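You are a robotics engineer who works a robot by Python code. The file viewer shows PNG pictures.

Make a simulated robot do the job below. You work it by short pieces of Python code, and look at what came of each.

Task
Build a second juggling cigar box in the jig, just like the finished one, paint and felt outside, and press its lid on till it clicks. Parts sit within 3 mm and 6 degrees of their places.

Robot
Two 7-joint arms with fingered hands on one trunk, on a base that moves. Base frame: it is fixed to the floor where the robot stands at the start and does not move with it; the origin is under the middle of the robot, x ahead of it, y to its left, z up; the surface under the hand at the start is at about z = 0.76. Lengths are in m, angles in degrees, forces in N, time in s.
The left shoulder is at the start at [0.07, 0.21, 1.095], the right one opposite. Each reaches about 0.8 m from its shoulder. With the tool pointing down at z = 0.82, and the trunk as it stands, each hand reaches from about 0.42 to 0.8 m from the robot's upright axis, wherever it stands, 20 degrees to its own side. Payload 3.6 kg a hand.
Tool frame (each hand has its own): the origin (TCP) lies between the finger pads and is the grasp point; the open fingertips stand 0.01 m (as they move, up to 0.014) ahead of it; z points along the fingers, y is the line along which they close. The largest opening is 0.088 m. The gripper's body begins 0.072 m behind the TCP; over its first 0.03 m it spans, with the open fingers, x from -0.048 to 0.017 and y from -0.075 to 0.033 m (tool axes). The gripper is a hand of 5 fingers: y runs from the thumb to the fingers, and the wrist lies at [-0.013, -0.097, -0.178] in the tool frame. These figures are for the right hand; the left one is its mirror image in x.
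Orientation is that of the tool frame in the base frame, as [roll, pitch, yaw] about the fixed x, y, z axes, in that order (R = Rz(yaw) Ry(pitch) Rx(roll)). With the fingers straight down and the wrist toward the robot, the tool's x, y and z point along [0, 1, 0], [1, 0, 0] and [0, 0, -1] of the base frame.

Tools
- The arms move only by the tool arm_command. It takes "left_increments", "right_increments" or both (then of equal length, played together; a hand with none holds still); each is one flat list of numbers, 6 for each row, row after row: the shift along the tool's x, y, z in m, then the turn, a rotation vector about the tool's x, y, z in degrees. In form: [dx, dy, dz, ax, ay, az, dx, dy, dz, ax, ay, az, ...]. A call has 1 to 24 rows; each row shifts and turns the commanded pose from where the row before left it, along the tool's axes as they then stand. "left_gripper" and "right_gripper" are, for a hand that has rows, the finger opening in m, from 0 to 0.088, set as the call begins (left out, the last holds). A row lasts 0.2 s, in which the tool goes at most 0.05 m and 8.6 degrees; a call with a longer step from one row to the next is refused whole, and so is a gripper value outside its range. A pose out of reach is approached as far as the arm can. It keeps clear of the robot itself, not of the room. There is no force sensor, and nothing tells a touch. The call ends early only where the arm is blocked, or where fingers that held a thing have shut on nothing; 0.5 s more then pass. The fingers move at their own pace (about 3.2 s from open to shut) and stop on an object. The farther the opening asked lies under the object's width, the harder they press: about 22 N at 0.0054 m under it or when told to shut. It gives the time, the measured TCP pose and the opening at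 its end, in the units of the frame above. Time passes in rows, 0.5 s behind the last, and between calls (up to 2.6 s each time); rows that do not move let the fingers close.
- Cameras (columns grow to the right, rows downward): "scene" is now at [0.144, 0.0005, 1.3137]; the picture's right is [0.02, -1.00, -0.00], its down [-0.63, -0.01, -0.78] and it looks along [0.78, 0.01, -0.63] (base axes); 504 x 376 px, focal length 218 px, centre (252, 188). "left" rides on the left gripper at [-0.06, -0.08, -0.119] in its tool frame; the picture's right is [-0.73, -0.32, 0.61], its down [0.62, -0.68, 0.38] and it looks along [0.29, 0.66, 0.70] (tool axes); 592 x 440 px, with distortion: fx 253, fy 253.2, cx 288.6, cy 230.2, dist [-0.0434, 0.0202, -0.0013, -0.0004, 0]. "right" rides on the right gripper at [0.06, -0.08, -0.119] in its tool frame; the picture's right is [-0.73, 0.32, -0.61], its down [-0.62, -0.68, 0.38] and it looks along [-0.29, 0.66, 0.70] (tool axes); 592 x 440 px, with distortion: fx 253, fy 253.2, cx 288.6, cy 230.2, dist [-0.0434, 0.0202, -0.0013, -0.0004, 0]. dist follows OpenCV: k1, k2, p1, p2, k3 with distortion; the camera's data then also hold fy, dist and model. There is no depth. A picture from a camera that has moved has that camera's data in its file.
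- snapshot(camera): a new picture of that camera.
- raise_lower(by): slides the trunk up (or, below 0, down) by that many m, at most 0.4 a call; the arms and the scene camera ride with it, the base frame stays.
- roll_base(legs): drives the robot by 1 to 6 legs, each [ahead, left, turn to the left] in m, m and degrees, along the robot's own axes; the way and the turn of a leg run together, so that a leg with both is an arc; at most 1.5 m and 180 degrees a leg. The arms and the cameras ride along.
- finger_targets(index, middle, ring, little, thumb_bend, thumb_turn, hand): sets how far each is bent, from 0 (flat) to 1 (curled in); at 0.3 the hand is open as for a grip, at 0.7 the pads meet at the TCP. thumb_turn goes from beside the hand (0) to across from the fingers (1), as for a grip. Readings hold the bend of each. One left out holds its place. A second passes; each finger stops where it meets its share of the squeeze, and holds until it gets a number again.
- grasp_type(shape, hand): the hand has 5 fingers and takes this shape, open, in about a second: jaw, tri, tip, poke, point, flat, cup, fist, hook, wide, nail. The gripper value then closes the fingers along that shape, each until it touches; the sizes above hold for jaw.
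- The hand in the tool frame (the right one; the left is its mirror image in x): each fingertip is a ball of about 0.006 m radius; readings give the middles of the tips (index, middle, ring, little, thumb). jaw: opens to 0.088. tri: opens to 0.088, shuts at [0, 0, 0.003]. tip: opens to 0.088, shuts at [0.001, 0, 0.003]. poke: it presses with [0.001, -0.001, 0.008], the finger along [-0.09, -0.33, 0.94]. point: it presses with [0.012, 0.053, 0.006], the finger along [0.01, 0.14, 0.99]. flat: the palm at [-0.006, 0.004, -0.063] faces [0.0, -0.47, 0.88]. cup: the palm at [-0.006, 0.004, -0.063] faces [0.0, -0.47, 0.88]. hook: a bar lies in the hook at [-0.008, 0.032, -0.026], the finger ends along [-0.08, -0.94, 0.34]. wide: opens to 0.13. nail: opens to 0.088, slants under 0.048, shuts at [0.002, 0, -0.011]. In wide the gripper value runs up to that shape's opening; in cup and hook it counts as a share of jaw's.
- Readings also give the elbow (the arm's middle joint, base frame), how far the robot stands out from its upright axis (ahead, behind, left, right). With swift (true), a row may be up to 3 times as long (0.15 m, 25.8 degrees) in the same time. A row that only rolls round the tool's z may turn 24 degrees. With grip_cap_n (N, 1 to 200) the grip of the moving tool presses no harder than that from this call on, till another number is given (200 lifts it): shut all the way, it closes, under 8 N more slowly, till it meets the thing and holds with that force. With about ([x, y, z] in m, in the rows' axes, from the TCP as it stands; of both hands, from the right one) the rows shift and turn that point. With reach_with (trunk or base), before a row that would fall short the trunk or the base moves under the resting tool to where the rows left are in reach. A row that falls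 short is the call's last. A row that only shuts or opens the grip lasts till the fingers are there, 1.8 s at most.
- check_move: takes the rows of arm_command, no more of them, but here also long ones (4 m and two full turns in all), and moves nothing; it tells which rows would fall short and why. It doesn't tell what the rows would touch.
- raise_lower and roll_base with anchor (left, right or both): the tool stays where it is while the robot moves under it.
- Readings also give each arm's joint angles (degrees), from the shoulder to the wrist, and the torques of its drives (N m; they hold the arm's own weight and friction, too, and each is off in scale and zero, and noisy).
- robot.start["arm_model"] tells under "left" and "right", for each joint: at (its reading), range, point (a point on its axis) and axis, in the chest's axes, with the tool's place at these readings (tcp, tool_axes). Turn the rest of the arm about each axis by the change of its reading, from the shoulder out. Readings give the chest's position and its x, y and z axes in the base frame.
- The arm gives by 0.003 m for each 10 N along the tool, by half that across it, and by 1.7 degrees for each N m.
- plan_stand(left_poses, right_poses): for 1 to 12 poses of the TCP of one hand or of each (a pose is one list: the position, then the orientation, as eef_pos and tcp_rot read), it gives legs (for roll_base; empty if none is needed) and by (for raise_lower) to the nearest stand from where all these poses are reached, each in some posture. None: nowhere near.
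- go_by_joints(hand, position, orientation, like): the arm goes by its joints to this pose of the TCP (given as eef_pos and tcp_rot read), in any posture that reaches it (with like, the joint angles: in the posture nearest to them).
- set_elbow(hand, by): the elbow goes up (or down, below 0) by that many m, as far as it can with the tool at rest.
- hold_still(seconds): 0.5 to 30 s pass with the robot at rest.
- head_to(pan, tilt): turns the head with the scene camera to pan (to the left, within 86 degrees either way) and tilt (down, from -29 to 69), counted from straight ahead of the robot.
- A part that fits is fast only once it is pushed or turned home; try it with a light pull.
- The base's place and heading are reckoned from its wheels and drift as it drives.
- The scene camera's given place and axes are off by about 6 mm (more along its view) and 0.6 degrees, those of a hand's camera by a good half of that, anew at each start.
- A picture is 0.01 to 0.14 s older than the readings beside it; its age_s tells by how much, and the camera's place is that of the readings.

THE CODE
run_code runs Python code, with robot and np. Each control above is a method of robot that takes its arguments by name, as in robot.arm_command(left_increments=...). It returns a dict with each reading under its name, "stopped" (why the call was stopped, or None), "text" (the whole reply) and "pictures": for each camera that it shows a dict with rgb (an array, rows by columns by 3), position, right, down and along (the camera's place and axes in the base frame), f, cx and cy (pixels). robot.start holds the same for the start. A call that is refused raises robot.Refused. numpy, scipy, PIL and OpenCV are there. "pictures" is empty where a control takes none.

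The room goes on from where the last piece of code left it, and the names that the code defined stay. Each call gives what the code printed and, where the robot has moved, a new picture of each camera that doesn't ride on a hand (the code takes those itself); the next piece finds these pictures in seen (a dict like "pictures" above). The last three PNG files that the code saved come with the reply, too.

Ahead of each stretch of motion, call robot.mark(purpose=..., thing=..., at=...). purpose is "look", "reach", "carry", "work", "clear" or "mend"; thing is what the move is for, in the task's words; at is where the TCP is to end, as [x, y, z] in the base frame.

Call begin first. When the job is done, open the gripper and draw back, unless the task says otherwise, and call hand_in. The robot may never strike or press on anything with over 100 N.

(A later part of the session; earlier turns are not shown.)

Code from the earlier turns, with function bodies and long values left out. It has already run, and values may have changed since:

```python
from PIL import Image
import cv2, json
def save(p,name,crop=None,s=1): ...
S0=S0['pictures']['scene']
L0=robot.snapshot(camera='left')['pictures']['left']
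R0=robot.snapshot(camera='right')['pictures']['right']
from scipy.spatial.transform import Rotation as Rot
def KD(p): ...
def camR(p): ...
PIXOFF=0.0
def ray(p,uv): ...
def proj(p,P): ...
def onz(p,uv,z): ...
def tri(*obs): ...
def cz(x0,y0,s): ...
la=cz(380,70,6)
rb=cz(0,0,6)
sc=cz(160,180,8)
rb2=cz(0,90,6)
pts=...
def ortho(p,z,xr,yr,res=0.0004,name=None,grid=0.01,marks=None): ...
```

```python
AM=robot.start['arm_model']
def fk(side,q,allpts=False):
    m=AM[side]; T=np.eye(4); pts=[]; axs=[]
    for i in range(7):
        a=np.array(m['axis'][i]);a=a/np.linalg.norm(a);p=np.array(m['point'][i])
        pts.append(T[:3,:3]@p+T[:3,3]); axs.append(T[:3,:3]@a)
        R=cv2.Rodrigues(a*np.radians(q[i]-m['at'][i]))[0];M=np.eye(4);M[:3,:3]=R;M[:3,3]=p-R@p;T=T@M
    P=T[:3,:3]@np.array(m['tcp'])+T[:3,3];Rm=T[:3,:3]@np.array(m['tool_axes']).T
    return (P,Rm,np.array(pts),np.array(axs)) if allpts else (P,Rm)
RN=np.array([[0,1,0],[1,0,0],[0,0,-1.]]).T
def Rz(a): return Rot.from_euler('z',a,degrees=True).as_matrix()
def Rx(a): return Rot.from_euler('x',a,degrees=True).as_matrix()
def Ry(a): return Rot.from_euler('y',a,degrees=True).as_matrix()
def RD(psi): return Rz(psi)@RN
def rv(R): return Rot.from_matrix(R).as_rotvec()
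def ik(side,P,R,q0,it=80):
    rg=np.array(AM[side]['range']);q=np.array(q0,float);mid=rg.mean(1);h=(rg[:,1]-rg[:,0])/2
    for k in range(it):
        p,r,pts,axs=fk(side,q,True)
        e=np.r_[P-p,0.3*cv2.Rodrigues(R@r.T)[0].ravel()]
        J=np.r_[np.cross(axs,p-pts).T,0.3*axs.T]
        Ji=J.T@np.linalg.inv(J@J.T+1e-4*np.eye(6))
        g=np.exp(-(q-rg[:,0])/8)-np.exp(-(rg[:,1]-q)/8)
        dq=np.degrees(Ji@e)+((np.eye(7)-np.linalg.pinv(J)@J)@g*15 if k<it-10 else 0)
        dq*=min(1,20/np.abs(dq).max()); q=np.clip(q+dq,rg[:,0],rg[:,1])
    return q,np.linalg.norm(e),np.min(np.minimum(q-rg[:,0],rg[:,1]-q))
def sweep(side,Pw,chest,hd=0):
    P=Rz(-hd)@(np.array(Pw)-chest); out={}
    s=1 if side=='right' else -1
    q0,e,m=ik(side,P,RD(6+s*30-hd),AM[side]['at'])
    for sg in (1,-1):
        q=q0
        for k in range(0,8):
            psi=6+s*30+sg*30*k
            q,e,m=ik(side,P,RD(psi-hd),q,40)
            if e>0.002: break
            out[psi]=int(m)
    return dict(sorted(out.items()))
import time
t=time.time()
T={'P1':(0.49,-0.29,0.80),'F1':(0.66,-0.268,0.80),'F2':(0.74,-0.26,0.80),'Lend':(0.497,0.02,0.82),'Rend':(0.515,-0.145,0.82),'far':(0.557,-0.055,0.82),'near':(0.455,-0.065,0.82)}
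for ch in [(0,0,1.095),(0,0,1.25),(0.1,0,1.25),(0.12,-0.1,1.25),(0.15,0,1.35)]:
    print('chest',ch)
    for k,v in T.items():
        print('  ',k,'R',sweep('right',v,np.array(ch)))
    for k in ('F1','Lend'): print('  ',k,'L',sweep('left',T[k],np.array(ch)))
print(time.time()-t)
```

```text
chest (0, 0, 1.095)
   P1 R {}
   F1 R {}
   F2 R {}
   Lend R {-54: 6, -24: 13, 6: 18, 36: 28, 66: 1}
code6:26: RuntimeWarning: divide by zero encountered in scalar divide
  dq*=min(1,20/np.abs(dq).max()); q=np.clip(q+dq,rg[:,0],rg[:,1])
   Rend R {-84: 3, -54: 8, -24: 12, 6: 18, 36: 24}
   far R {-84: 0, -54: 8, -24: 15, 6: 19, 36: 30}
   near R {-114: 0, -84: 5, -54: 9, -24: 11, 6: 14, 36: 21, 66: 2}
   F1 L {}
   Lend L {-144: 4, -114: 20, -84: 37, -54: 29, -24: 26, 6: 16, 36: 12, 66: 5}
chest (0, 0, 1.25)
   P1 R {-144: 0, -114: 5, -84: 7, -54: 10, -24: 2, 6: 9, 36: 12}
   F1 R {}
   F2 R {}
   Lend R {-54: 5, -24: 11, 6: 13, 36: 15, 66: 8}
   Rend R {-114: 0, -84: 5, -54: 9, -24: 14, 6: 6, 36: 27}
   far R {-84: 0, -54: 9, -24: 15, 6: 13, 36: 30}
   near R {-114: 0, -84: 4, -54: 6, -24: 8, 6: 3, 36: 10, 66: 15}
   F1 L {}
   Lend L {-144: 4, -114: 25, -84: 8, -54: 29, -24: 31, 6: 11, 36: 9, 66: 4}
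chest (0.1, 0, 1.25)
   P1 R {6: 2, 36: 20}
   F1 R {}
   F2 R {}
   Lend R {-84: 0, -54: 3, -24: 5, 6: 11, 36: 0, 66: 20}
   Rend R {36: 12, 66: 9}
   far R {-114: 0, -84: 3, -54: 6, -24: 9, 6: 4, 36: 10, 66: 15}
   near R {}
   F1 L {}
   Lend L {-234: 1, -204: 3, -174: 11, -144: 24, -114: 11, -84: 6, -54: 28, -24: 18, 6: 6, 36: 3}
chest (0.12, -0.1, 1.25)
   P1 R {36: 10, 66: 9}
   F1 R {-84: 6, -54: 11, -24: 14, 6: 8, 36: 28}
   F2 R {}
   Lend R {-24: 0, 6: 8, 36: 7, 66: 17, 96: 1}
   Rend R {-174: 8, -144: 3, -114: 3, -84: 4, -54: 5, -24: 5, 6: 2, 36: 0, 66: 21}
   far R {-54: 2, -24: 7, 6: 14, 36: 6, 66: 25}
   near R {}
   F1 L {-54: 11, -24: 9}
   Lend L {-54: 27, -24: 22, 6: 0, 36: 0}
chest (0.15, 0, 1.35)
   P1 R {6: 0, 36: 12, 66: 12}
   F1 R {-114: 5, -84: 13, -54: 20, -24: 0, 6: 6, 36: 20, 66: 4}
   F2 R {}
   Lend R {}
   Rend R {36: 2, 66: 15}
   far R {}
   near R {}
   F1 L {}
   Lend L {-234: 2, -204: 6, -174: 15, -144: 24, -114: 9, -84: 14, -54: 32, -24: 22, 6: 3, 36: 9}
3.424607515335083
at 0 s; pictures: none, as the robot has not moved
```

```python
for side in ('left','right'):
    p,r,pts,axs=fk(side,np.zeros(7),True); print(side,p,'\n',r,'\n',np.c_[pts,axs])
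```

```text
left [ 0.0397  0.1979 -0.7983] 
 [[ 0.      0.8002 -0.5998]
 [ 1.     -0.0004 -0.0005]
 [-0.0006 -0.5998 -0.8002]] 
 [[ 0.0672  0.1431  0.0002  0.     -1.      0.0007]
 [ 0.0672  0.2111  0.0001  1.      0.      0.0025]
 [ 0.0675  0.2111 -0.0918 -0.0025  0.0007  1.    ]
 [ 0.0971  0.2109 -0.3066 -0.     -1.      0.0007]
 [ 0.0683  0.2108 -0.3998 -0.0025  0.0007  1.    ]
 [ 0.0689  0.2107 -0.5979  0.     -1.      0.0007]
 [ 0.069   0.2107 -0.6529 -0.0026  0.0007  1.    ]]
right [ 0.0398 -0.1974 -0.7978] 
 [[-0.0002  0.8003 -0.5996]
 [ 1.     -0.0002 -0.0006]
 [-0.0006 -0.5996 -0.8003]] 
 [[ 0.0672 -0.1416  0.0004  0.     -1.      0.0007]
 [ 0.0673 -0.2095  0.0005 -1.     -0.     -0.0026]
 [ 0.0675 -0.2096 -0.0915  0.0027 -0.0007 -1.    ]
 [ 0.0972 -0.2097 -0.3062  0.     -1.      0.0006]
 [ 0.0683 -0.2099 -0.3994  0.0026 -0.0006 -1.    ]
 [ 0.0689 -0.21   -0.5975  0.0001 -1.      0.0006]
 [ 0.0691 -0.21   -0.6525  0.0026 -0.0006 -1.    ]]
at 0 s; pictures: none, as the robot has not moved
```

```python
R0T=np.array([[0,0.8016,-0.5978],[1,0,0],[0,-0.5978,-0.8016]])
import warnings; warnings.filterwarnings('ignore')
def ikall(side,P,R,n=120):
    s=1 if side=='left' else -1
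    S=np.array([0.0672,0.21*s,0]); W=P+R@np.array([0.013*s,-0.097,-0.178]); d=np.linalg.norm(W-S)
    a=np.array([0.029,0,-0.3067]); b=np.array([-0.029,0,-0.2913])
    q4s=np.linspace(11.1,160,600); ds=np.linalg.norm(a+Rot.from_euler('y',-q4s[:,None],degrees=True).apply(b),axis=1)
    if d>ds[0] or d<ds[-1]: return None
    q4=np.interp(d,ds[::-1],q4s[::-1]); R4=Ry(-q4); w=a+R4@b
    u=(W-S)/d; e0=np.array([0,0,-1.]);e0=e0-u*(e0@u);e0/=np.linalg.norm(e0);e1=np.cross(u,e0)*s
    wl=w/np.linalg.norm(w); el=a-wl*(a@wl); el/=np.linalg.norm(el); Lm=np.array([wl,el,np.cross(wl,el)]).T
    ph=np.linspace(-30,180,n); E=np.cos(np.radians(ph))[:,None]*e0+np.sin(np.radians(ph))[:,None]*e1
    G=np.stack([np.tile(u,(n,1)),E,np.cross(u,E)],2); Rs=G@Lm.T
    A=Rot.from_matrix(Rs).as_euler('YXZ',degrees=True)
    A2=np.c_[A[:,0]+180,180-A[:,1],A[:,2]+180]
    B=Rot.from_matrix(np.transpose(Rs@R4,(0,2,1))@R@R0T.T).as_euler('ZYZ',degrees=True)
    B2=np.c_[B[:,0]+180,-B[:,1],B[:,2]+180]
    out=[]
    for Aa in (A,A2):
        for Bb in (B,B2):
            q=np.c_[-Aa[:,0],s*Aa[:,1],s*Aa[:,2],np.full(n,q4),s*Bb[:,0],-Bb[:,1],s*Bb[:,2]]
            out.append((q+180)%360-180)
    q=np.array(out); rg=np.array(AM[side]['range'])
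    m=np.minimum(q-rg[:,0],rg[:,1]-q).min(-1)
    return ph,q,m,S+Rs@a
r=ikall('right',np.array(AM['right']['tcp']),RN);i=np.abs(r[1]-AM['right']['at']).sum(-1);print(r[1].reshape(-1,7)[i.argmin()],np.unravel_index(i.argmin(),i.shape),r[0][i.argmin()%120])
r=ikall('left',np.array(AM['left']['tcp']),RN);i=np.abs(r[1]-AM['left']['at']).sum(-1);print(r[1].reshape(-1,7)[i.argmin()],np.unravel_index(i.argmin(),i.shape),r[0][i.argmin()%120])
def best(side,Pw,R,chest,hd=0):
    r=ikall(side,Rz(-hd)@(np.array(Pw)-chest),Rz(-hd)@R)
    if r is None: return -99,None,None,None
    ph,q,m,el=r;i=np.unravel_index(m.argmax(),m.shape);return m[i],q[i],ph[i[1]],Rz(hd)@el[i[1]]+chest
psis=[-174,-144,-114,-84,-39,6,51,96,126,156]
print(psis)
for ch in [(0,0,1.095),(0,0,1.25),(0.1,0,1.15),(0.1,0,1.25),(0.12,-0.1,1.2),(0.12,-0.2,1.2),(0.15,0,1.35)]:
    print('chest',ch)
    for k,v in T.items():
        print('  %5s'%k,'R',' '.join('%4d'%best('right',v,RD(p),np.array(ch))[0] for p in psis),' | L',' '.join('%4d'%best('left',v,RD(p),np.array(ch))[0] for p in psis))
```

```text
[  75.5332   80.2972  -55.4868  126.5645 -105.8874   81.6762 -135.0745] (np.int64(1), np.int64(61)) 77.6470588235294
[ 92.9173  39.7266 -83.6241 104.2995  61.0327 -81.5309  65.289 ] (np.int64(0), np.int64(66)) 86.47058823529412
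[-174, -144, -114, -84, -39, 6, 51, 96, 126, 156]
chest (0, 0, 1.095)
     P1 R   -5   -3    0    3   10   27   42   20    5   -3  | L  -99  -99  -99   -7   -2  -99  -99  -99  -99  -99
     F1 R  -99  -99  -99    5   22   41   34  -99  -99  -99  | L  -99  -99  -99  -99  -99  -99  -99  -99  -99  -99
     F2 R  -99  -99  -99  -99   10   26  -99  -99  -99  -99  | L  -99  -99  -99  -99  -99  -99  -99  -99  -99  -99
   Lend R  -17  -19   -9    0   12   21   39   36   20    0  | L   -7    8   27   39   34   17   10    0   -8  -13
   Rend R   -9   -7   -1    4   10   25   38   29   12   -2  | L  -99  -99   15   26   27   10   -7  -99  -99  -99
    far R  -99  -99  -12    1   12   26   42   29    6  -99  | L  -99  -99   16   36   38   21    4  -99  -99  -99
   near R    0   -1    1    5   10   18   25   36   23    9  | L   -3   15   33   42   31   17    3   -6  -12  -14
chest (0, 0, 1.25)
     P1 R   -3    2    6    9   17   46   54   26    8   -3  | L  -99  -99  -99  -99  -99  -99  -99  -99  -99  -99
     F1 R  -99  -99  -99  -99   33   44  -99  -99  -99  -99  | L  -99  -99  -99  -99  -99  -99  -99  -99  -99  -99
     F2 R  -99  -99  -99  -99  -99  -99  -99  -99  -99  -99  | L  -99  -99  -99  -99  -99  -99  -99  -99  -99  -99
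   Lend R  -99  -99  -99    0   10   23   45   39   20  -99  | L  -99    6   29   45   42   18    8    0  -99  -99
   Rend R  -99   -6    1    6   12   31   52   34   14   -6  | L  -99  -99  -99   17   22   10  -99  -99  -99  -99
    far R  -99  -99  -99    2   14   31   50   31  -99  -99  | L  -99  -99  -99   27   34   21    2  -99  -99  -99
   near R    2    0    2    5    8   20   42   42   27   12  | L  -99   13   31   40   35   14    2   -8  -99  -99
chest (0.1, 0, 1.15)
     P1 R    3    2    1    0    3   13   26   29   16    7  | L  -99  -99   -4    5    1  -14  -99  -99  -99  -99
     F1 R  -99  -10    0    6   17   40   45   16  -12  -99  | L  -99  -99  -99  -99  -99  -99  -99  -99  -99  -99
     F2 R  -99  -99  -99    7   23   44   39  -99  -99  -99  | L  -99  -99  -99  -99  -99  -99  -99  -99  -99  -99
   Lend R    7    2    1    3    8   13   24   38   32   19  | L   12   23   36   30   18   10    9    6    4    5
   Rend R    6    3    4    5    4   12   20   36   24   13  | L   -5   14   27   33   24    6   -7  -17  -99  -99
    far R    1   -1    1    5    9   18   30   38   25   11  | L   -2   16   33   43   32   15    4   -4  -10  -13
   near R   13    8    7    8    7    7   10   24   32   21  | L   16   28   39   29   21    8    0   -2   -1    5
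chest (0.1, 0, 1.25)
     P1 R    8    6    5    4   12   28   41   36   22   13  | L  -99  -99  -99   -2   -2  -99  -99  -99  -99  -99
     F1 R  -99  -99    3   11   22   48   50  -99  -99  -99  | L  -99  -99  -99  -99  -99  -99  -99  -99  -99  -99
     F2 R  -99  -99  -99  -99   30   52  -99  -99  -99  -99  | L  -99  -99  -99  -99  -99  -99  -99  -99  -99  -99
   Lend R    7    1    1    2    6   11   37   44   33   19  | L   13   25   38   43   32    9    5    4    3    5
   Rend R    9    5    5    5    5   20   33   42   28   16  | L  -99    7   22   29   26    6   -7  -99  -99  -99
    far R    0   -1    1    5    8   19   43   41   27   11  | L  -99   14   32   42   35   14    4   -6  -99  -99
   near R   14    8    6    5    2   14   24   37   34   23  | L   14   28   40   42   23    7    0   -3   -2    3
chest (0.12, -0.1, 1.2)
     P1 R   10    7    5    3    4   13   22   36   27   17  | L  -99    7   19   25   18    0  -14  -99  -99  -99
     F1 R  -99  -11    0    6   13   34   50   29    7  -99  | L  -99  -99  -99    8   16    4  -99  -99  -99  -99
     F2 R  -99  -99  -99    5   20   40   48  -99  -99  -99  | L  -99  -99  -99  -99  -99  -99  -99  -99  -99  -99
   Lend R    0  -10  -12  -10   -2    9   30   36   28   15  | L   14   22   35   29   16    5    3    5    6    8
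   Rend R   10    5    5    6    6   10   24   39   32   19  | L   11   25   38   41   26   10    3   -1   -1    2
    far R   -1   -7   -4   -1    6   16   37   42   30   13  | L    8   20   34   44   30   12    7    4    1    1
   near R   15    7    2    0    2    7   21   32   36   25  | L   19   28   33   23   13    4    6    7    8   11
chest (0.12, -0.2, 1.2)
     P1 R   12    8    6    5    3    8   21   35   32   21  | L   10   25   37   42   23    6   -2   -6   -6    0
     F1 R  -99  -99   -8    3   12   28   48   34   10  -99  | L  -99  -99  -99   31   35   19    2  -99  -99  -99
     F2 R  -99  -99  -99  -99   17   36   43  -99  -99  -99  | L  -99  -99  -99  -99   25   17  -99  -99  -99  -99
   Lend R  -99  -99  -99  -99  -14    1   18   18    9  -99  | L   10   17   29   33   18   11    0    3    4    6
   Rend R    6   -1   -3   -1    4   13   33   42   33   19  | L   13   23   36   34   21    7    6    6    5    7
    far R  -99  -99  -99  -99   -3   12   30   28   18  -99  | L    8   17   30   42   27   13    5    5    4    4
   near R    3   -7  -12  -11   -6    4   25   35   28   17  | L   16   24   30   21    9    7    1    5    7   10
chest (0.15, 0, 1.35)
     P1 R   15   12   10    8   27   42   53   42   29   20  | L  -99  -99  -99  -99  -99  -99  -99  -99  -99  -99
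     F1 R  -99  -99    8   15   26   55   52  -99  -99  -99  | L  -99  -99  -99  -99  -99  -99  -99  -99  -99  -99
     F2 R  -99  -99  -99  -99   35   45  -99  -99  -99  -99  | L  -99  -99  -99  -99  -99  -99  -99  -99  -99  -99
   Lend R   11    3    1    1    5   23   41   47   37   23  | L   17   29   42   51   35   21    2    3    5    8
   Rend R   14    9    7    5   16   32   44   47   33   21  | L  -99  -99   18   26   25    9   -8  -99  -99  -99
    far R    5    2    4    5   10   27   52   47   32   17  | L  -99   14   30   39   38   16    2  -99  -99  -99
   near R   17   11    6    3    9   30   37   47   38   27  | L   15   28   38   44   30   15   -1   -3   -2    3
at 0 s; pictures: none, as the robot has not moved
```

```python
need=[('Apick','right',(0.645,-0.031,0.795),81),('Aplace','right',(0.515,-0.137,0.81),96),
('Bpick','left',(0.685,-0.11,0.795),-80),('Bplace','left',(0.5,0.011,0.81),-84),
('P1','right',(0.49,-0.29,0.795),186),('P1up','right',(0.49,-0.29,0.83),186),('far','right',(0.56,-0.057,0.85),6),
('P2','right',(0.567,-0.28,0.795),6),('near','right',(0.456,-0.068,0.85),6),
('F2','right',(0.74,-0.26,0.795),6),('Rend','right',(0.516,-0.15,0.85),96),
('F1','left',(0.665,-0.268,0.795),6),('F1up','left',(0.665,-0.268,0.82),6),('Lend','left',(0.498,0.024,0.85),-84),
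('lid','left',(0.522,0.152,0.79),6),('lidp','left',(0.507,-0.063,0.84),6)]
def evalst(st,names=None):
    return [best(h,p,RD(ps),np.array(st[:3]),st[3])[0] for n,h,p,ps in need if names is None or n in names]
res=[]
t=time.time()
for x in (0.08,0.11,0.14):
  for y in (-0.08,-0.12,-0.16):
    for z in (1.15,1.2,1.25):
      for hd in (-10,0,6):
        m=evalst((x,y,z,hd));res.append((min(m),(x,y,z,hd),m))
res.sort(key=lambda r:-r[0])
print([n[0] for n in need])
for r in res[:14]: print(r[1],[int(v) for v in r[2]])
print(time.time()-t)
for st in [(0,0,1.095,0),(0.05,0,1.2,0),(0.1,0,1.2,0),(0.12,-0.03,1.25,0),(0.12,-0.05,1.28,0)]: print(st,[int(v) for v in evalst(st)])
save(S0,'a.png',None,2.5)
for uv in [(133,372),(384,346),(6,327),(504,275)]: print(onz(S0,uv,0.0),onz(S0,uv,0.76))
```

```text
['Apick', 'Aplace', 'Bpick', 'Bplace', 'P1', 'P1up', 'far', 'P2', 'near', 'F2', 'Rend', 'F1', 'F1up', 'Lend', 'lid', 'lidp']
(0.11, -0.16, 1.15, 6) [35, 35, 35, 33, 11, 10, 18, 18, 11, 34, 31, 9, 10, 29, 21, 11]
(0.11, -0.16, 1.15, 0) [24, 41, 39, 28, 10, 9, 17, 20, 10, 35, 36, 15, 15, 24, 18, 8]
(0.08, -0.16, 1.2, 0) [11, 42, 34, 41, 9, 8, 18, 25, 11, 41, 41, 12, 14, 36, 30, 10]
(0.14, -0.08, 1.25, -10) [19, 42, 49, 28, 10, 9, 17, 32, 9, 41, 40, 12, 12, 21, 21, 8]
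(0.14, -0.16, 1.15, 6) [38, 29, 39, 26, 12, 12, 16, 14, 8, 32, 24, 10, 10, 22, 16, 9]
(0.11, -0.16, 1.25, 0) [13, 44, 37, 42, 12, 11, 16, 24, 8, 42, 43, 12, 14, 36, 33, 9]
(0.14, -0.12, 1.25, -10) [11, 42, 48, 29, 11, 10, 14, 28, 8, 36, 41, 17, 17, 22, 22, 10]
(0.14, -0.12, 1.15, 0) [36, 31, 42, 21, 11, 9, 17, 17, 9, 35, 27, 10, 10, 17, 10, 8]
(0.11, -0.12, 1.15, 0) [32, 38, 40, 27, 9, 8, 19, 22, 13, 38, 34, 9, 10, 23, 15, 9]
(0.11, -0.16, 1.2, 0) [21, 43, 40, 34, 11, 10, 16, 22, 8, 39, 41, 15, 15, 29, 25, 7]
(0.11, -0.08, 1.25, -10) [7, 41, 44, 34, 8, 7, 20, 35, 10, 34, 40, 7, 11, 27, 22, 7]
(0.08, -0.16, 1.15, 0) [18, 41, 35, 35, 8, 6, 19, 23, 13, 38, 40, 14, 15, 31, 23, 11]
(0.11, -0.16, 1.2, 6) [31, 41, 31, 39, 12, 11, 16, 20, 9, 38, 36, 6, 8, 34, 28, 10]
(0.11, -0.12, 1.2, 0) [28, 43, 37, 33, 11, 9, 18, 25, 11, 41, 38, 6, 8, 28, 22, 8]
1.215437412261963
(0, 0, 1.095, 0) [24, 29, -99, 40, -5, -7, 25, 38, 18, 25, 27, -99, -99, 38, 20, 19]
(0.05, 0, 1.2, 0) [35, 38, -99, 44, 3, 2, 23, 43, 12, 40, 36, -99, -99, 43, 19, 15]
(0.1, 0, 1.2, 0) [43, 40, -99, 38, 6, 5, 18, 34, 6, 48, 38, -99, -99, 32, 13, 12]
(0.12, -0.03, 1.25, 0) [40, 44, 15, 40, 10, 9, 16, 36, 10, 49, 40, -99, -99, 33, 17, 8]
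(0.12, -0.05, 1.28, 0) [34, 45, -99, 45, 12, 11, 16, 38, 14, 52, 44, -99, -99, 37, 23, 9]
[0.3934 0.5643 0.    ] [0.2491 0.2381 0.76  ]
[ 0.5148 -0.6609  0.    ] [ 0.3003 -0.2783  0.76  ]
[0.5699 1.3301 0.    ] [0.3235 0.5609 0.76  ]
[ 0.9128 -1.6077  0.    ] [ 0.468  -0.6773  0.76  ]
at 0 s; pictures: a.png
```

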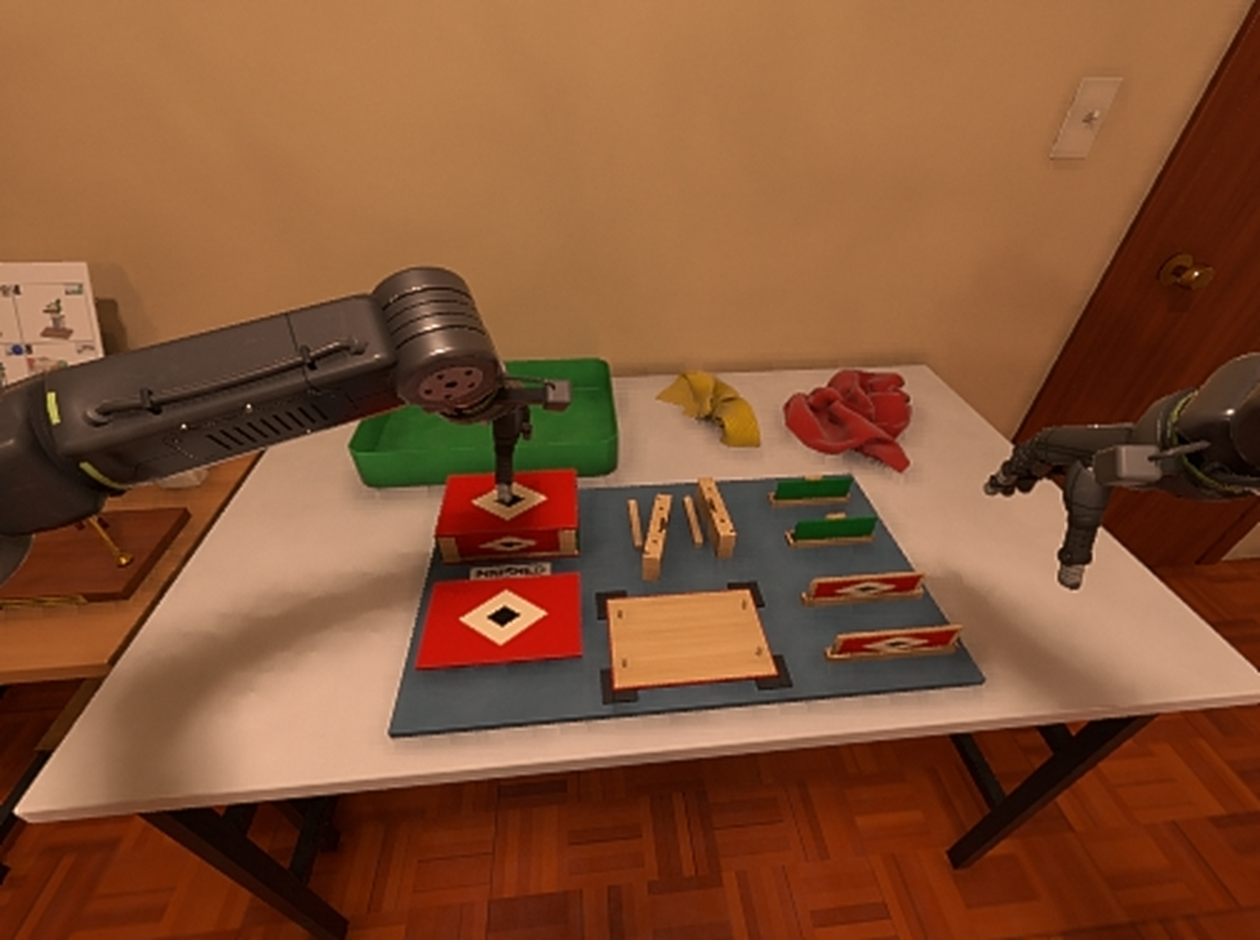

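```python
ortho(L0,0.8115,(0.575,0.755),(-0.15,0.01),0.00015,'a.png',0.01)
ortho(R0,0.8115,(0.46,0.77),(-0.38,-0.19),0.00025,'b.png',0.01)
save(L0,'c.png',(440,250,560,340),10)
```

```text
at 0 s; pictures: a.png, b.png, c.png
```

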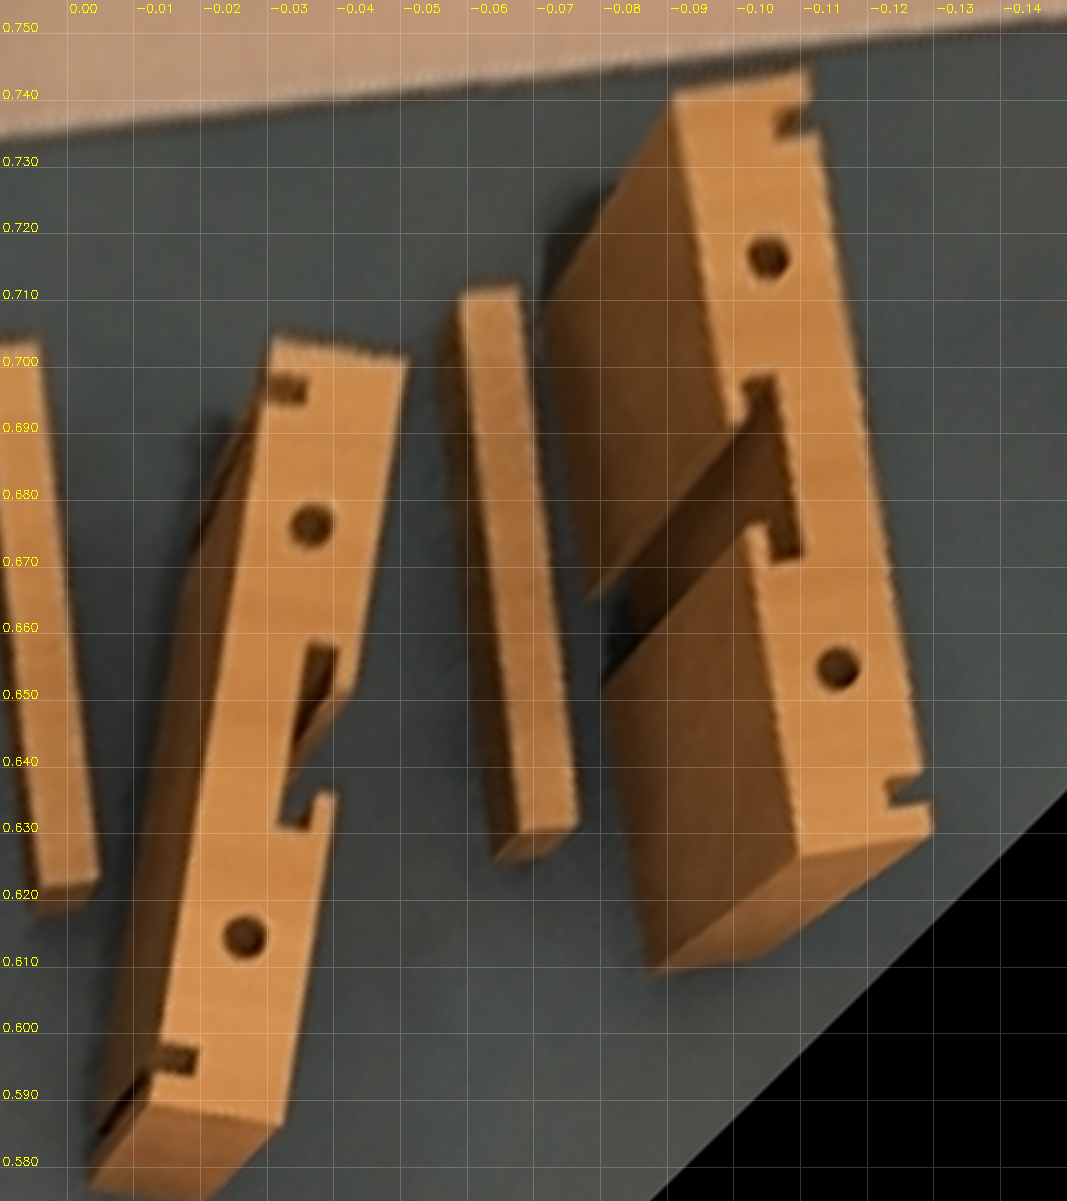

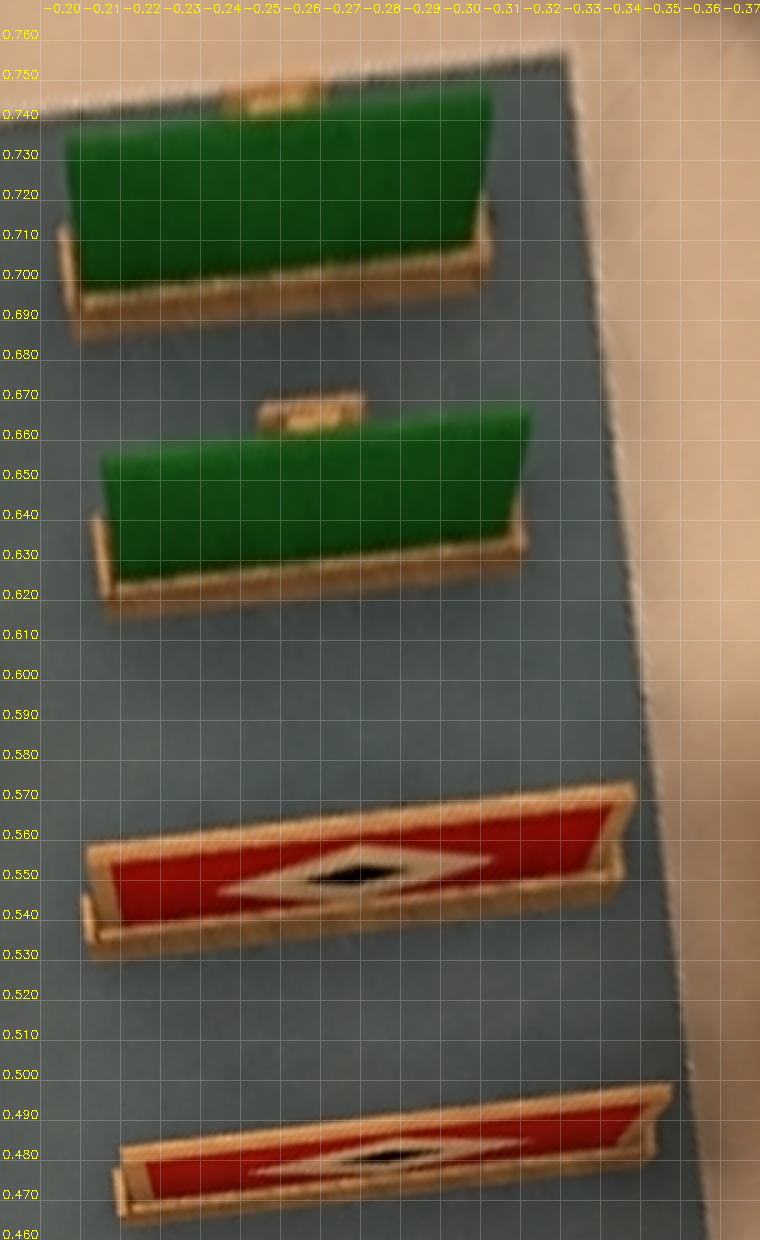

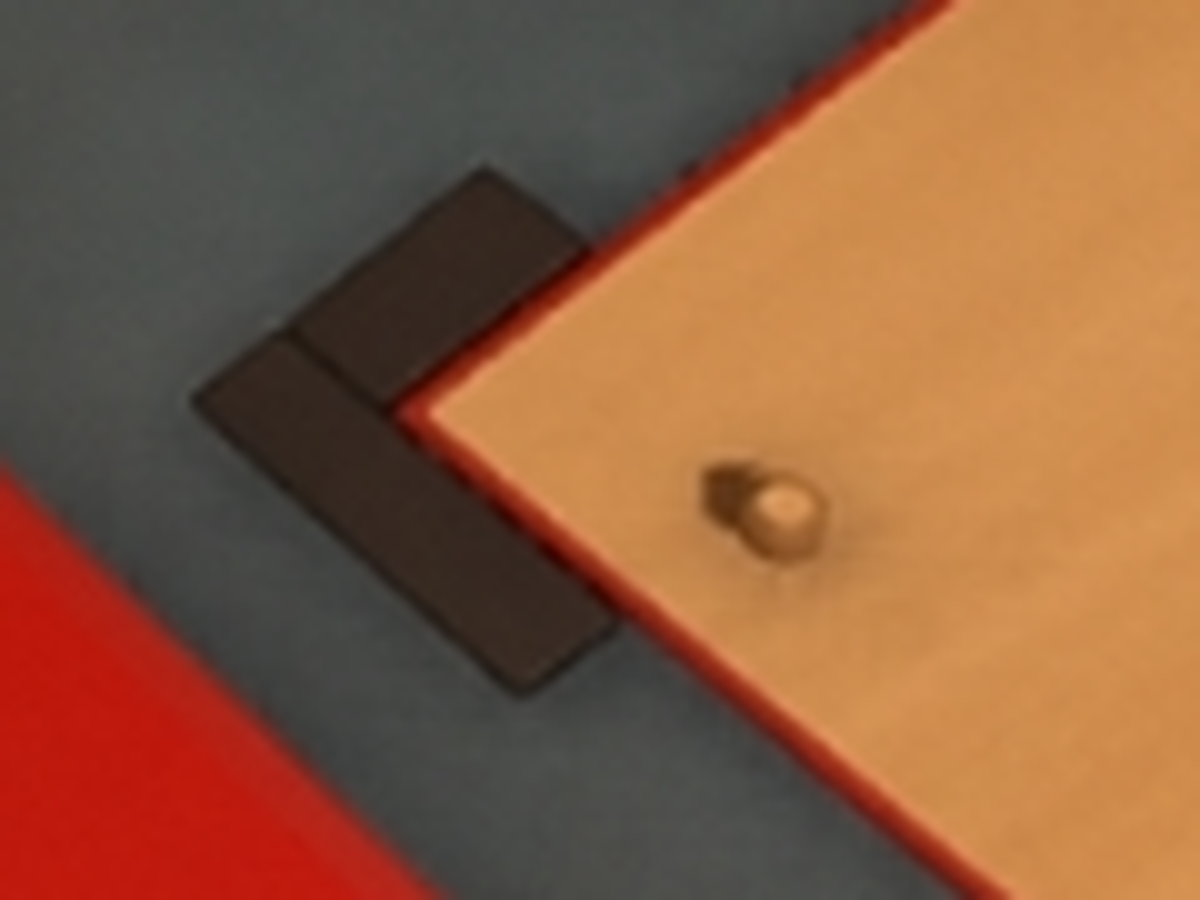

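```python
def eul(R): return Rot.from_matrix(R).as_euler('xyz',degrees=True)
def Rof(e): return Rot.from_euler('xyz',e,degrees=True).as_matrix()
lp=[list(map(float,p))+list(map(float,eul(RD(ps)))) for n,h,p,ps in need if h=='left']
rp=[list(map(float,p))+list(map(float,eul(RD(ps)))) for n,h,p,ps in need if h=='right']
print(robot.plan_stand(left_poses=lp,right_poses=rp)['text'])
for sh in [(0.11,-0.14,0.10),(0.10,-0.15,0.08),(0.12,-0.16,0.12)]:
    sh6=np.r_[sh,0,0,0]
    print(sh,robot.plan_stand(left_poses=[list(map(float,p-sh6)) for p in lp],right_poses=[list(map(float,p-sh6)) for p in rp])['text'])
```

```text
legs: [[0.3, -0.15, 0.0], [0.0, 0.0, -15.0]]
by: 0.2
(0.11, -0.14, 0.1) legs: [[0.075, 0.0, 0.0]]
by: 0.0
(0.1, -0.15, 0.08) legs: [[0.075, 0.0, 0.0]]
by: 0.0
(0.12, -0.16, 0.12) legs: []
by: -0.2
at 0 s; pictures: scene
```

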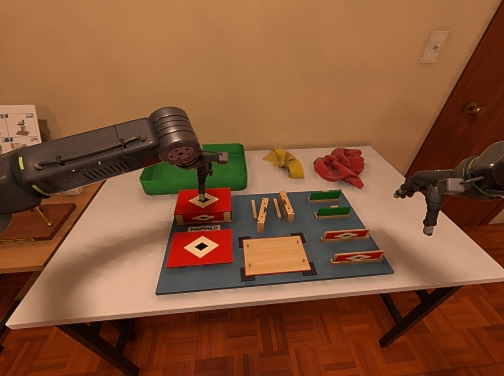

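```python
def pstand(h,p,R,sh):
    pose=[list(map(float,np.array(p)-sh))+list(map(float,eul(R)))]
    r=robot.plan_stand(**{h+'_poses':pose}); return r['text'].replace('\n',' ')
for sh in [(0.11,-0.14,0.10),(0.12,-0.16,0.06),(0.14,-0.16,0.08),(0.15,-0.15,0.1)]:
    print(sh,[int(v) for v in evalst((sh[0],sh[1],1.095+sh[2],0))])
    for n,h,p,ps in need:
        s=pstand(h,p,RD(ps),np.array(sh))
        if s!='legs: [] by: 0.0': print('   ',n,s)
```

```text
(0.11, -0.14, 0.1) [25, 43, 40, 33, 11, 10, 18, 23, 10, 39, 39, 12, 12, 28, 23, 7]
    Apick legs: [[0.075, 0.075, 0.0]] by: 0.0
    Bpick legs: [[0.075, -0.075, 0.0]] by: 0.0
    F2 legs: [[0.075, 0.0, 0.0]] by: 0.0
    F1 legs: [[0.075, -0.075, 0.0]] by: 0.0
    F1up legs: [[0.075, -0.075, 0.0]] by: 0.0
(0.12, -0.16, 0.06) [26, 39, 40, 26, 11, 10, 16, 19, 9, 35, 34, 15, 15, 23, 17, 7]
    Apick legs: [[0.075, 0.0, 0.0]] by: 0.0
    Bpick legs: [[0.075, 0.0, 0.0]] by: 0.0
    F2 legs: [] by: -0.1
    F1 legs: [[0.075, 0.0, 0.0]] by: 0.0
    F1up legs: [[0.0, -0.075, 0.0]] by: 0.0
(0.14, -0.16, 0.08) [27, 37, 42, 25, 13, 12, 15, 17, 6, 34, 32, 14, 14, 20, 16, 5]
    Apick legs: [[0.075, 0.0, 0.0]] by: 0.0
    Bpick legs: [[0.075, 0.0, 0.0]] by: 0.0
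    F2 legs: [] by: -0.1
    F1 legs: [[0.0, -0.075, 0.0]] by: 0.0
    F1up legs: [] by: -0.1
(0.15, -0.15, 0.1) [29, 37, 43, 25, 13, 13, 14, 17, 5, 35, 31, 13, 13, 20, 17, 3]
    Apick legs: [[0.075, 0.0, 0.0]] by: 0.0
    Bpick legs: [] by: -0.1
    F1 legs: [[0.075, 0.0, 0.0]] by: 0.0
    F1up legs: [[0.0, -0.075, 0.0]] by: 0.0
at 0 s; pictures: scene
```

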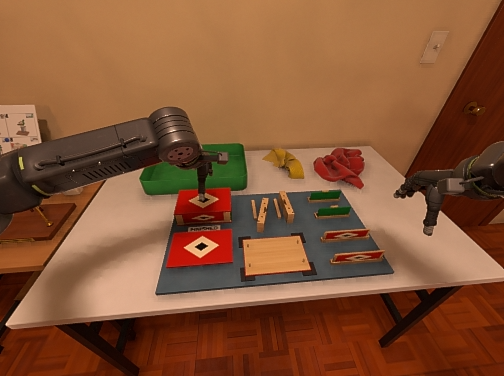

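```python
from scipy.spatial.transform import Slerp
def rows_from(P0,Rc,poses):
    rows=[];P=np.array(P0,float);R=Rc
    for Pn,Rn in poses:
        rows+=list(R.T@(np.array(Pn)-P))+list(np.degrees(rv(R.T@Rn)));P=np.array(Pn,float);R=Rn
    return [float(v) for v in rows]
st=robot.start
def chk(h,poses,rd=None,sh=np.zeros(3)):
    rd=rd or st
    return robot.check_move(**{h+'_increments':rows_from(rd[h+'_eef_pos'],Rof(rd[h+'_tcp_rot']),[(np.array(p)-sh,R) for p,R in poses])})['text']
for sh in [np.array([0.11,-0.14,0.05]),np.array([0.12,-0.12,0.08])]:
    print(sh)
    print('A',chk('right',[((0.645,-0.031,0.87),RD(81)),((0.645,-0.031,0.795),RD(81)),((0.515,-0.137,0.81),RD(96))],sh=sh))
    print('B',chk('left',[((0.685,-0.11,0.87),RD(-80)),((0.685,-0.11,0.795),RD(-80)),((0.5,0.011,0.81),RD(-84))],sh=sh))
    print('P1',chk('right',[((0.515,-0.137,0.86),RD(96)),((0.49,-0.29,0.85),RD(186)),((0.49,-0.29,0.795),RD(186)),((0.49,-0.29,0.84),RD(186)),((0.52,-0.2,0.87),RD(96)),((0.56,-0.057,0.87),RD(6)),((0.56,-0.057,0.8),RD(6)),((0.567,-0.28,0.8),RD(6)),((0.456,-0.068,0.87),RD(6)),((0.456,-0.068,0.8),RD(6)),((0.74,-0.26,0.795),RD(6))],sh=sh))
    print('F1',chk('left',[((0.665,-0.268,0.85),RD(6)),((0.665,-0.268,0.795),RD(6)),((0.5,0.011,0.86),RD(-84)),((0.522,0.152,0.79),RD(6)),((0.507,-0.063,0.84),RD(6))],sh=sh))
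```

```text
[ 0.11 -0.14  0.05]
A right hand would fall short: row 1, 2, 3 (row 1: joint 7 at its end (1 is at the shoulder); short by 0.1 m and 17.0 degrees; another posture of the arm reaches the last pose; with reach_with the robot looks for a place from which the rows are in reach)
right fingertips at the last pose, as now bent (base frame): [[0.394, 0.051, 0.758], [0.408, 0.054, 0.757], [0.422, 0.055, 0.76], [0.435, 0.054, 0.777], [0.41, -0.047, 0.759]]
B every row is in reach
left fingertips at the last pose, as now bent (base frame): [[0.389, 0.102, 0.759], [0.403, 0.103, 0.758], [0.417, 0.104, 0.761], [0.429, 0.107, 0.777], [0.383, 0.201, 0.76]]
P1 right hand would fall short: row 1, 2, 3, 4, 5, 6 (row 1: joint 7 at its end (1 is at the shoulder); short by 0.111 m and 28.0 degrees; another posture of the arm reaches the last pose; with reach_with the robot looks for a place from which the rows are in reach)
right fingertips at the last pose, as now bent (base frame): [[0.678, -0.11, 0.744], [0.68, -0.124, 0.743], [0.682, -0.138, 0.746], [0.681, -0.151, 0.762], [0.58, -0.125, 0.745]]
F1 every row is in reach
left fingertips at the last pose, as now bent (base frame): [[0.445, 0.077, 0.789], [0.444, 0.091, 0.788], [0.443, 0.105, 0.791], [0.44, 0.118, 0.807], [0.346, 0.072, 0.789]]
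[ 0.12 -0.12  0.08]
A right hand would fall short: row 1, 2, 3 (row 1: joint 7 at its end (1 is at the shoulder); short by 0.093 m and 16.0 degrees; another posture of the arm reaches the last pose; with reach_with the robot looks for a place from which the rows are in reach)
right fingertips at the last pose, as now bent (base frame): [[0.385, 0.031, 0.728], [0.398, 0.034, 0.727], [0.412, 0.035, 0.73], [0.425, 0.034, 0.746], [0.4, -0.067, 0.729]]
B every row is in reach
left fingertips at the last pose, as now bent (base frame): [[0.379, 0.082, 0.729], [0.393, 0.083, 0.728], [0.407, 0.084, 0.731], [0.419, 0.087, 0.747], [0.373, 0.181, 0.73]]
P1 right hand would fall short: row 1, 2, 3, 4, 5, 6 (row 1: joint 3, 7 at its end (1 is at the shoulder); short by 0.092 m and 24.0 degrees; another posture of the arm reaches the last pose; with reach_with the robot looks for a place from which the rows are in reach)
right fingertips at the last pose, as now bent (base frame): [[0.668, -0.13, 0.714], [0.67, -0.144, 0.713], [0.672, -0.158, 0.716], [0.671, -0.171, 0.732], [0.57, -0.145, 0.715]]
F1 every row is in reach
left fingertips at the last pose, as now bent (base frame): [[0.435, 0.057, 0.759], [0.434, 0.071, 0.758], [0.433, 0.085, 0.761], [0.43, 0.098, 0.777], [0.336, 0.052, 0.759]]
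at 0 s; pictures: scene
```

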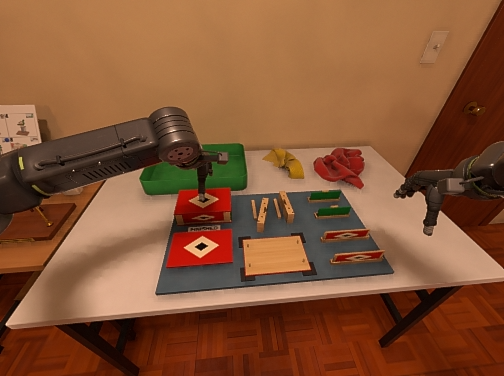

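```python
def best(side,Pw,R,chest,hd=0,br=0):
    r=ikall(side,Rz(-hd)@(np.array(Pw)-chest),Rz(-hd)@R)
    if r is None: return -99,None,None,None
    ph,q,m,el=r;i=(br,m[br].argmax());return m[i],q[i],ph[i[1]],Rz(hd)@el[i[1]]+chest
ch=np.array([0.115,-0.14,1.17])
for n,h,p,ps in need:
    m,q,ph,el=best(h,p,RD(ps),ch);print(n,h,int(m),np.round(q),int(ph),el)
```

```text
Apick right 28 [ 66.   5. -89.  60.  91. -45. -35.] 79 [ 0.4648 -0.3491  1.0473]
Aplace right 40 [  74.   32. -103.  103.   90.  -39.  -32.] 93 [ 0.443  -0.491   1.0862]
Bpick left 40 [  76.   21. -105.   62.  120.  -40.  -57.] 100 [0.4685 0.1513 1.0905]
Bplace left 29 [ 43.  60. -69. 115.  84. -51. -41.] 82 [0.3109 0.3217 1.0476]
P1 right 11 [  95.   23. -136.   92.  127.  -70. -138.] 127 [ 0.4739 -0.4491  1.1734]
P1up right 10 [ 101.   23. -137.   96.  131.  -71. -138.] 128 [ 0.4709 -0.4522  1.2038]
far right 18 [ 101.   -4. -128.  104.   52.  -62.  120.] 125 [ 0.4841 -0.3062  1.2129]
P2 right 22 [  85.   43. -125.  119.   22.  -59.  100.] 109 [ 0.4187 -0.5436  1.1312]
near right 10 [ 107.  -12. -130.  121.   51.  -70.  142.] 130 [ 0.4693 -0.2624  1.2392]
F2 right 37 [  79.   28. -109.   76.   47.  -43.   69.] 104 [ 0.4592 -0.4676  1.1041]
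Rend right 35 [ 76.  36. -99. 108.  92. -44. -31.] 91 [ 0.4367 -0.5094  1.1013]
F1 left 12 [  73.  -10. -107.   60.   42.  -68.   94.] 93 [ 0.464  -0.0112  1.0756]
F1up left 12 [  80.  -10. -112.   64.   50.  -68.   97.] 102 [ 0.473  -0.0109  1.1082]
Lend left 24 [ 42.  63. -61. 119.  88. -56. -40.] 81 [0.2999 0.3324 1.0596]
lid left 18 [ -3.  63. -28. 125.  19. -62.  59.] 77 [0.2008 0.3373 1.0179]
lidp left 8 [ 104.   16. -139.  131.   37.  -73.  139.] 127 [0.4781 0.1387 1.2214]
at 0 s; pictures: none, as the robot has not moved
```

```python
robot.mark(purpose='reach',thing='end blocks of the cigar box',at=[0.68,-0.02,1.04])
r=robot.roll_base(legs=[[0.11,-0.14,0]]);print(r['stopped'],r['robot x, y, heading'])
r=robot.raise_lower(by=0.075);print(r['stopped'])
r=robot.head_to(pan=8,tilt=55);print(r['text'])
last=r
def snap(c): return robot.snapshot(camera=c)['pictures'][c]
L1=snap('left');R1=snap('right');S1=snap('scene')
save(L1,'l.png',None,2);save(R1,'r.png',None,2)
```

```text
None [0.1141, -0.1486, 0.2]
None
t: 4.9
left_eef_pos: [0.6835, -0.0186, 1.0444]
left_tcp_rot: [-179.9, -0.1, 90.3]
left_width: 0.0874
left_shape: jaw
left_bend: [0.3, 0.3, 0.3, 0.3, 0.3, 0.97]
left_fingertips: [[-0.0046, 0.0489, 0.0016], [0.0094, 0.0497, 0.0027], [0.0228, 0.0502, 0.0005], [0.0365, 0.0485, -0.0161], [0.0006, -0.051, 0.0009]]
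left_joint angles: [93.5, 39.6, -84.6, 104.4, 60.9, -81.0, 65.9]
left_joint torques: [12.76, -0.92, 5.12, -0.86, -0.47, 0.14, -0.01]
left_elbow: [0.4336, 0.2462, 1.1874]
right_eef_pos: [0.569, -0.4533, 1.0796]
right_tcp_rot: [-179.9, -0.1, 90.3]
right_width: 0.0882
right_shape: jaw
right_bend: [0.3, 0.3, 0.3, 0.3, 0.3, 0.97]
right_fingertips: [[0.0048, 0.0492, 0.002], [-0.009, 0.0506, 0.0028], [-0.0227, 0.0504, -0.0007], [-0.036, 0.048, -0.0161], [0.0003, -0.0501, 0.0014]]
right_joint angles: [77.7, 80.7, -58.0, 126.7, -106.0, 80.8, -134.8]
right_joint torques: [10.82, 2.17, 3.81, -1.17, -0.26, -0.37, 0.03]
right_elbow: [0.2596, -0.6515, 1.1664]
trunk travel left (down, up): [-0.705, 0.235]
robot x, y, heading: [0.114, -0.1486, 0.2]
stands out: [0.635, 0.267, 0.448, 0.579]
chest position: [0.1152, -0.1443, 1.1677]
chest axes: [[1.0, 0.0051, -0.0026], [-0.0051, 1.0, 0.0007], [0.0026, -0.0007, 1.0]]
head pan, tilt: [8.0, 55.0]
at 5 s; pictures: scene, l.png, r.png
```

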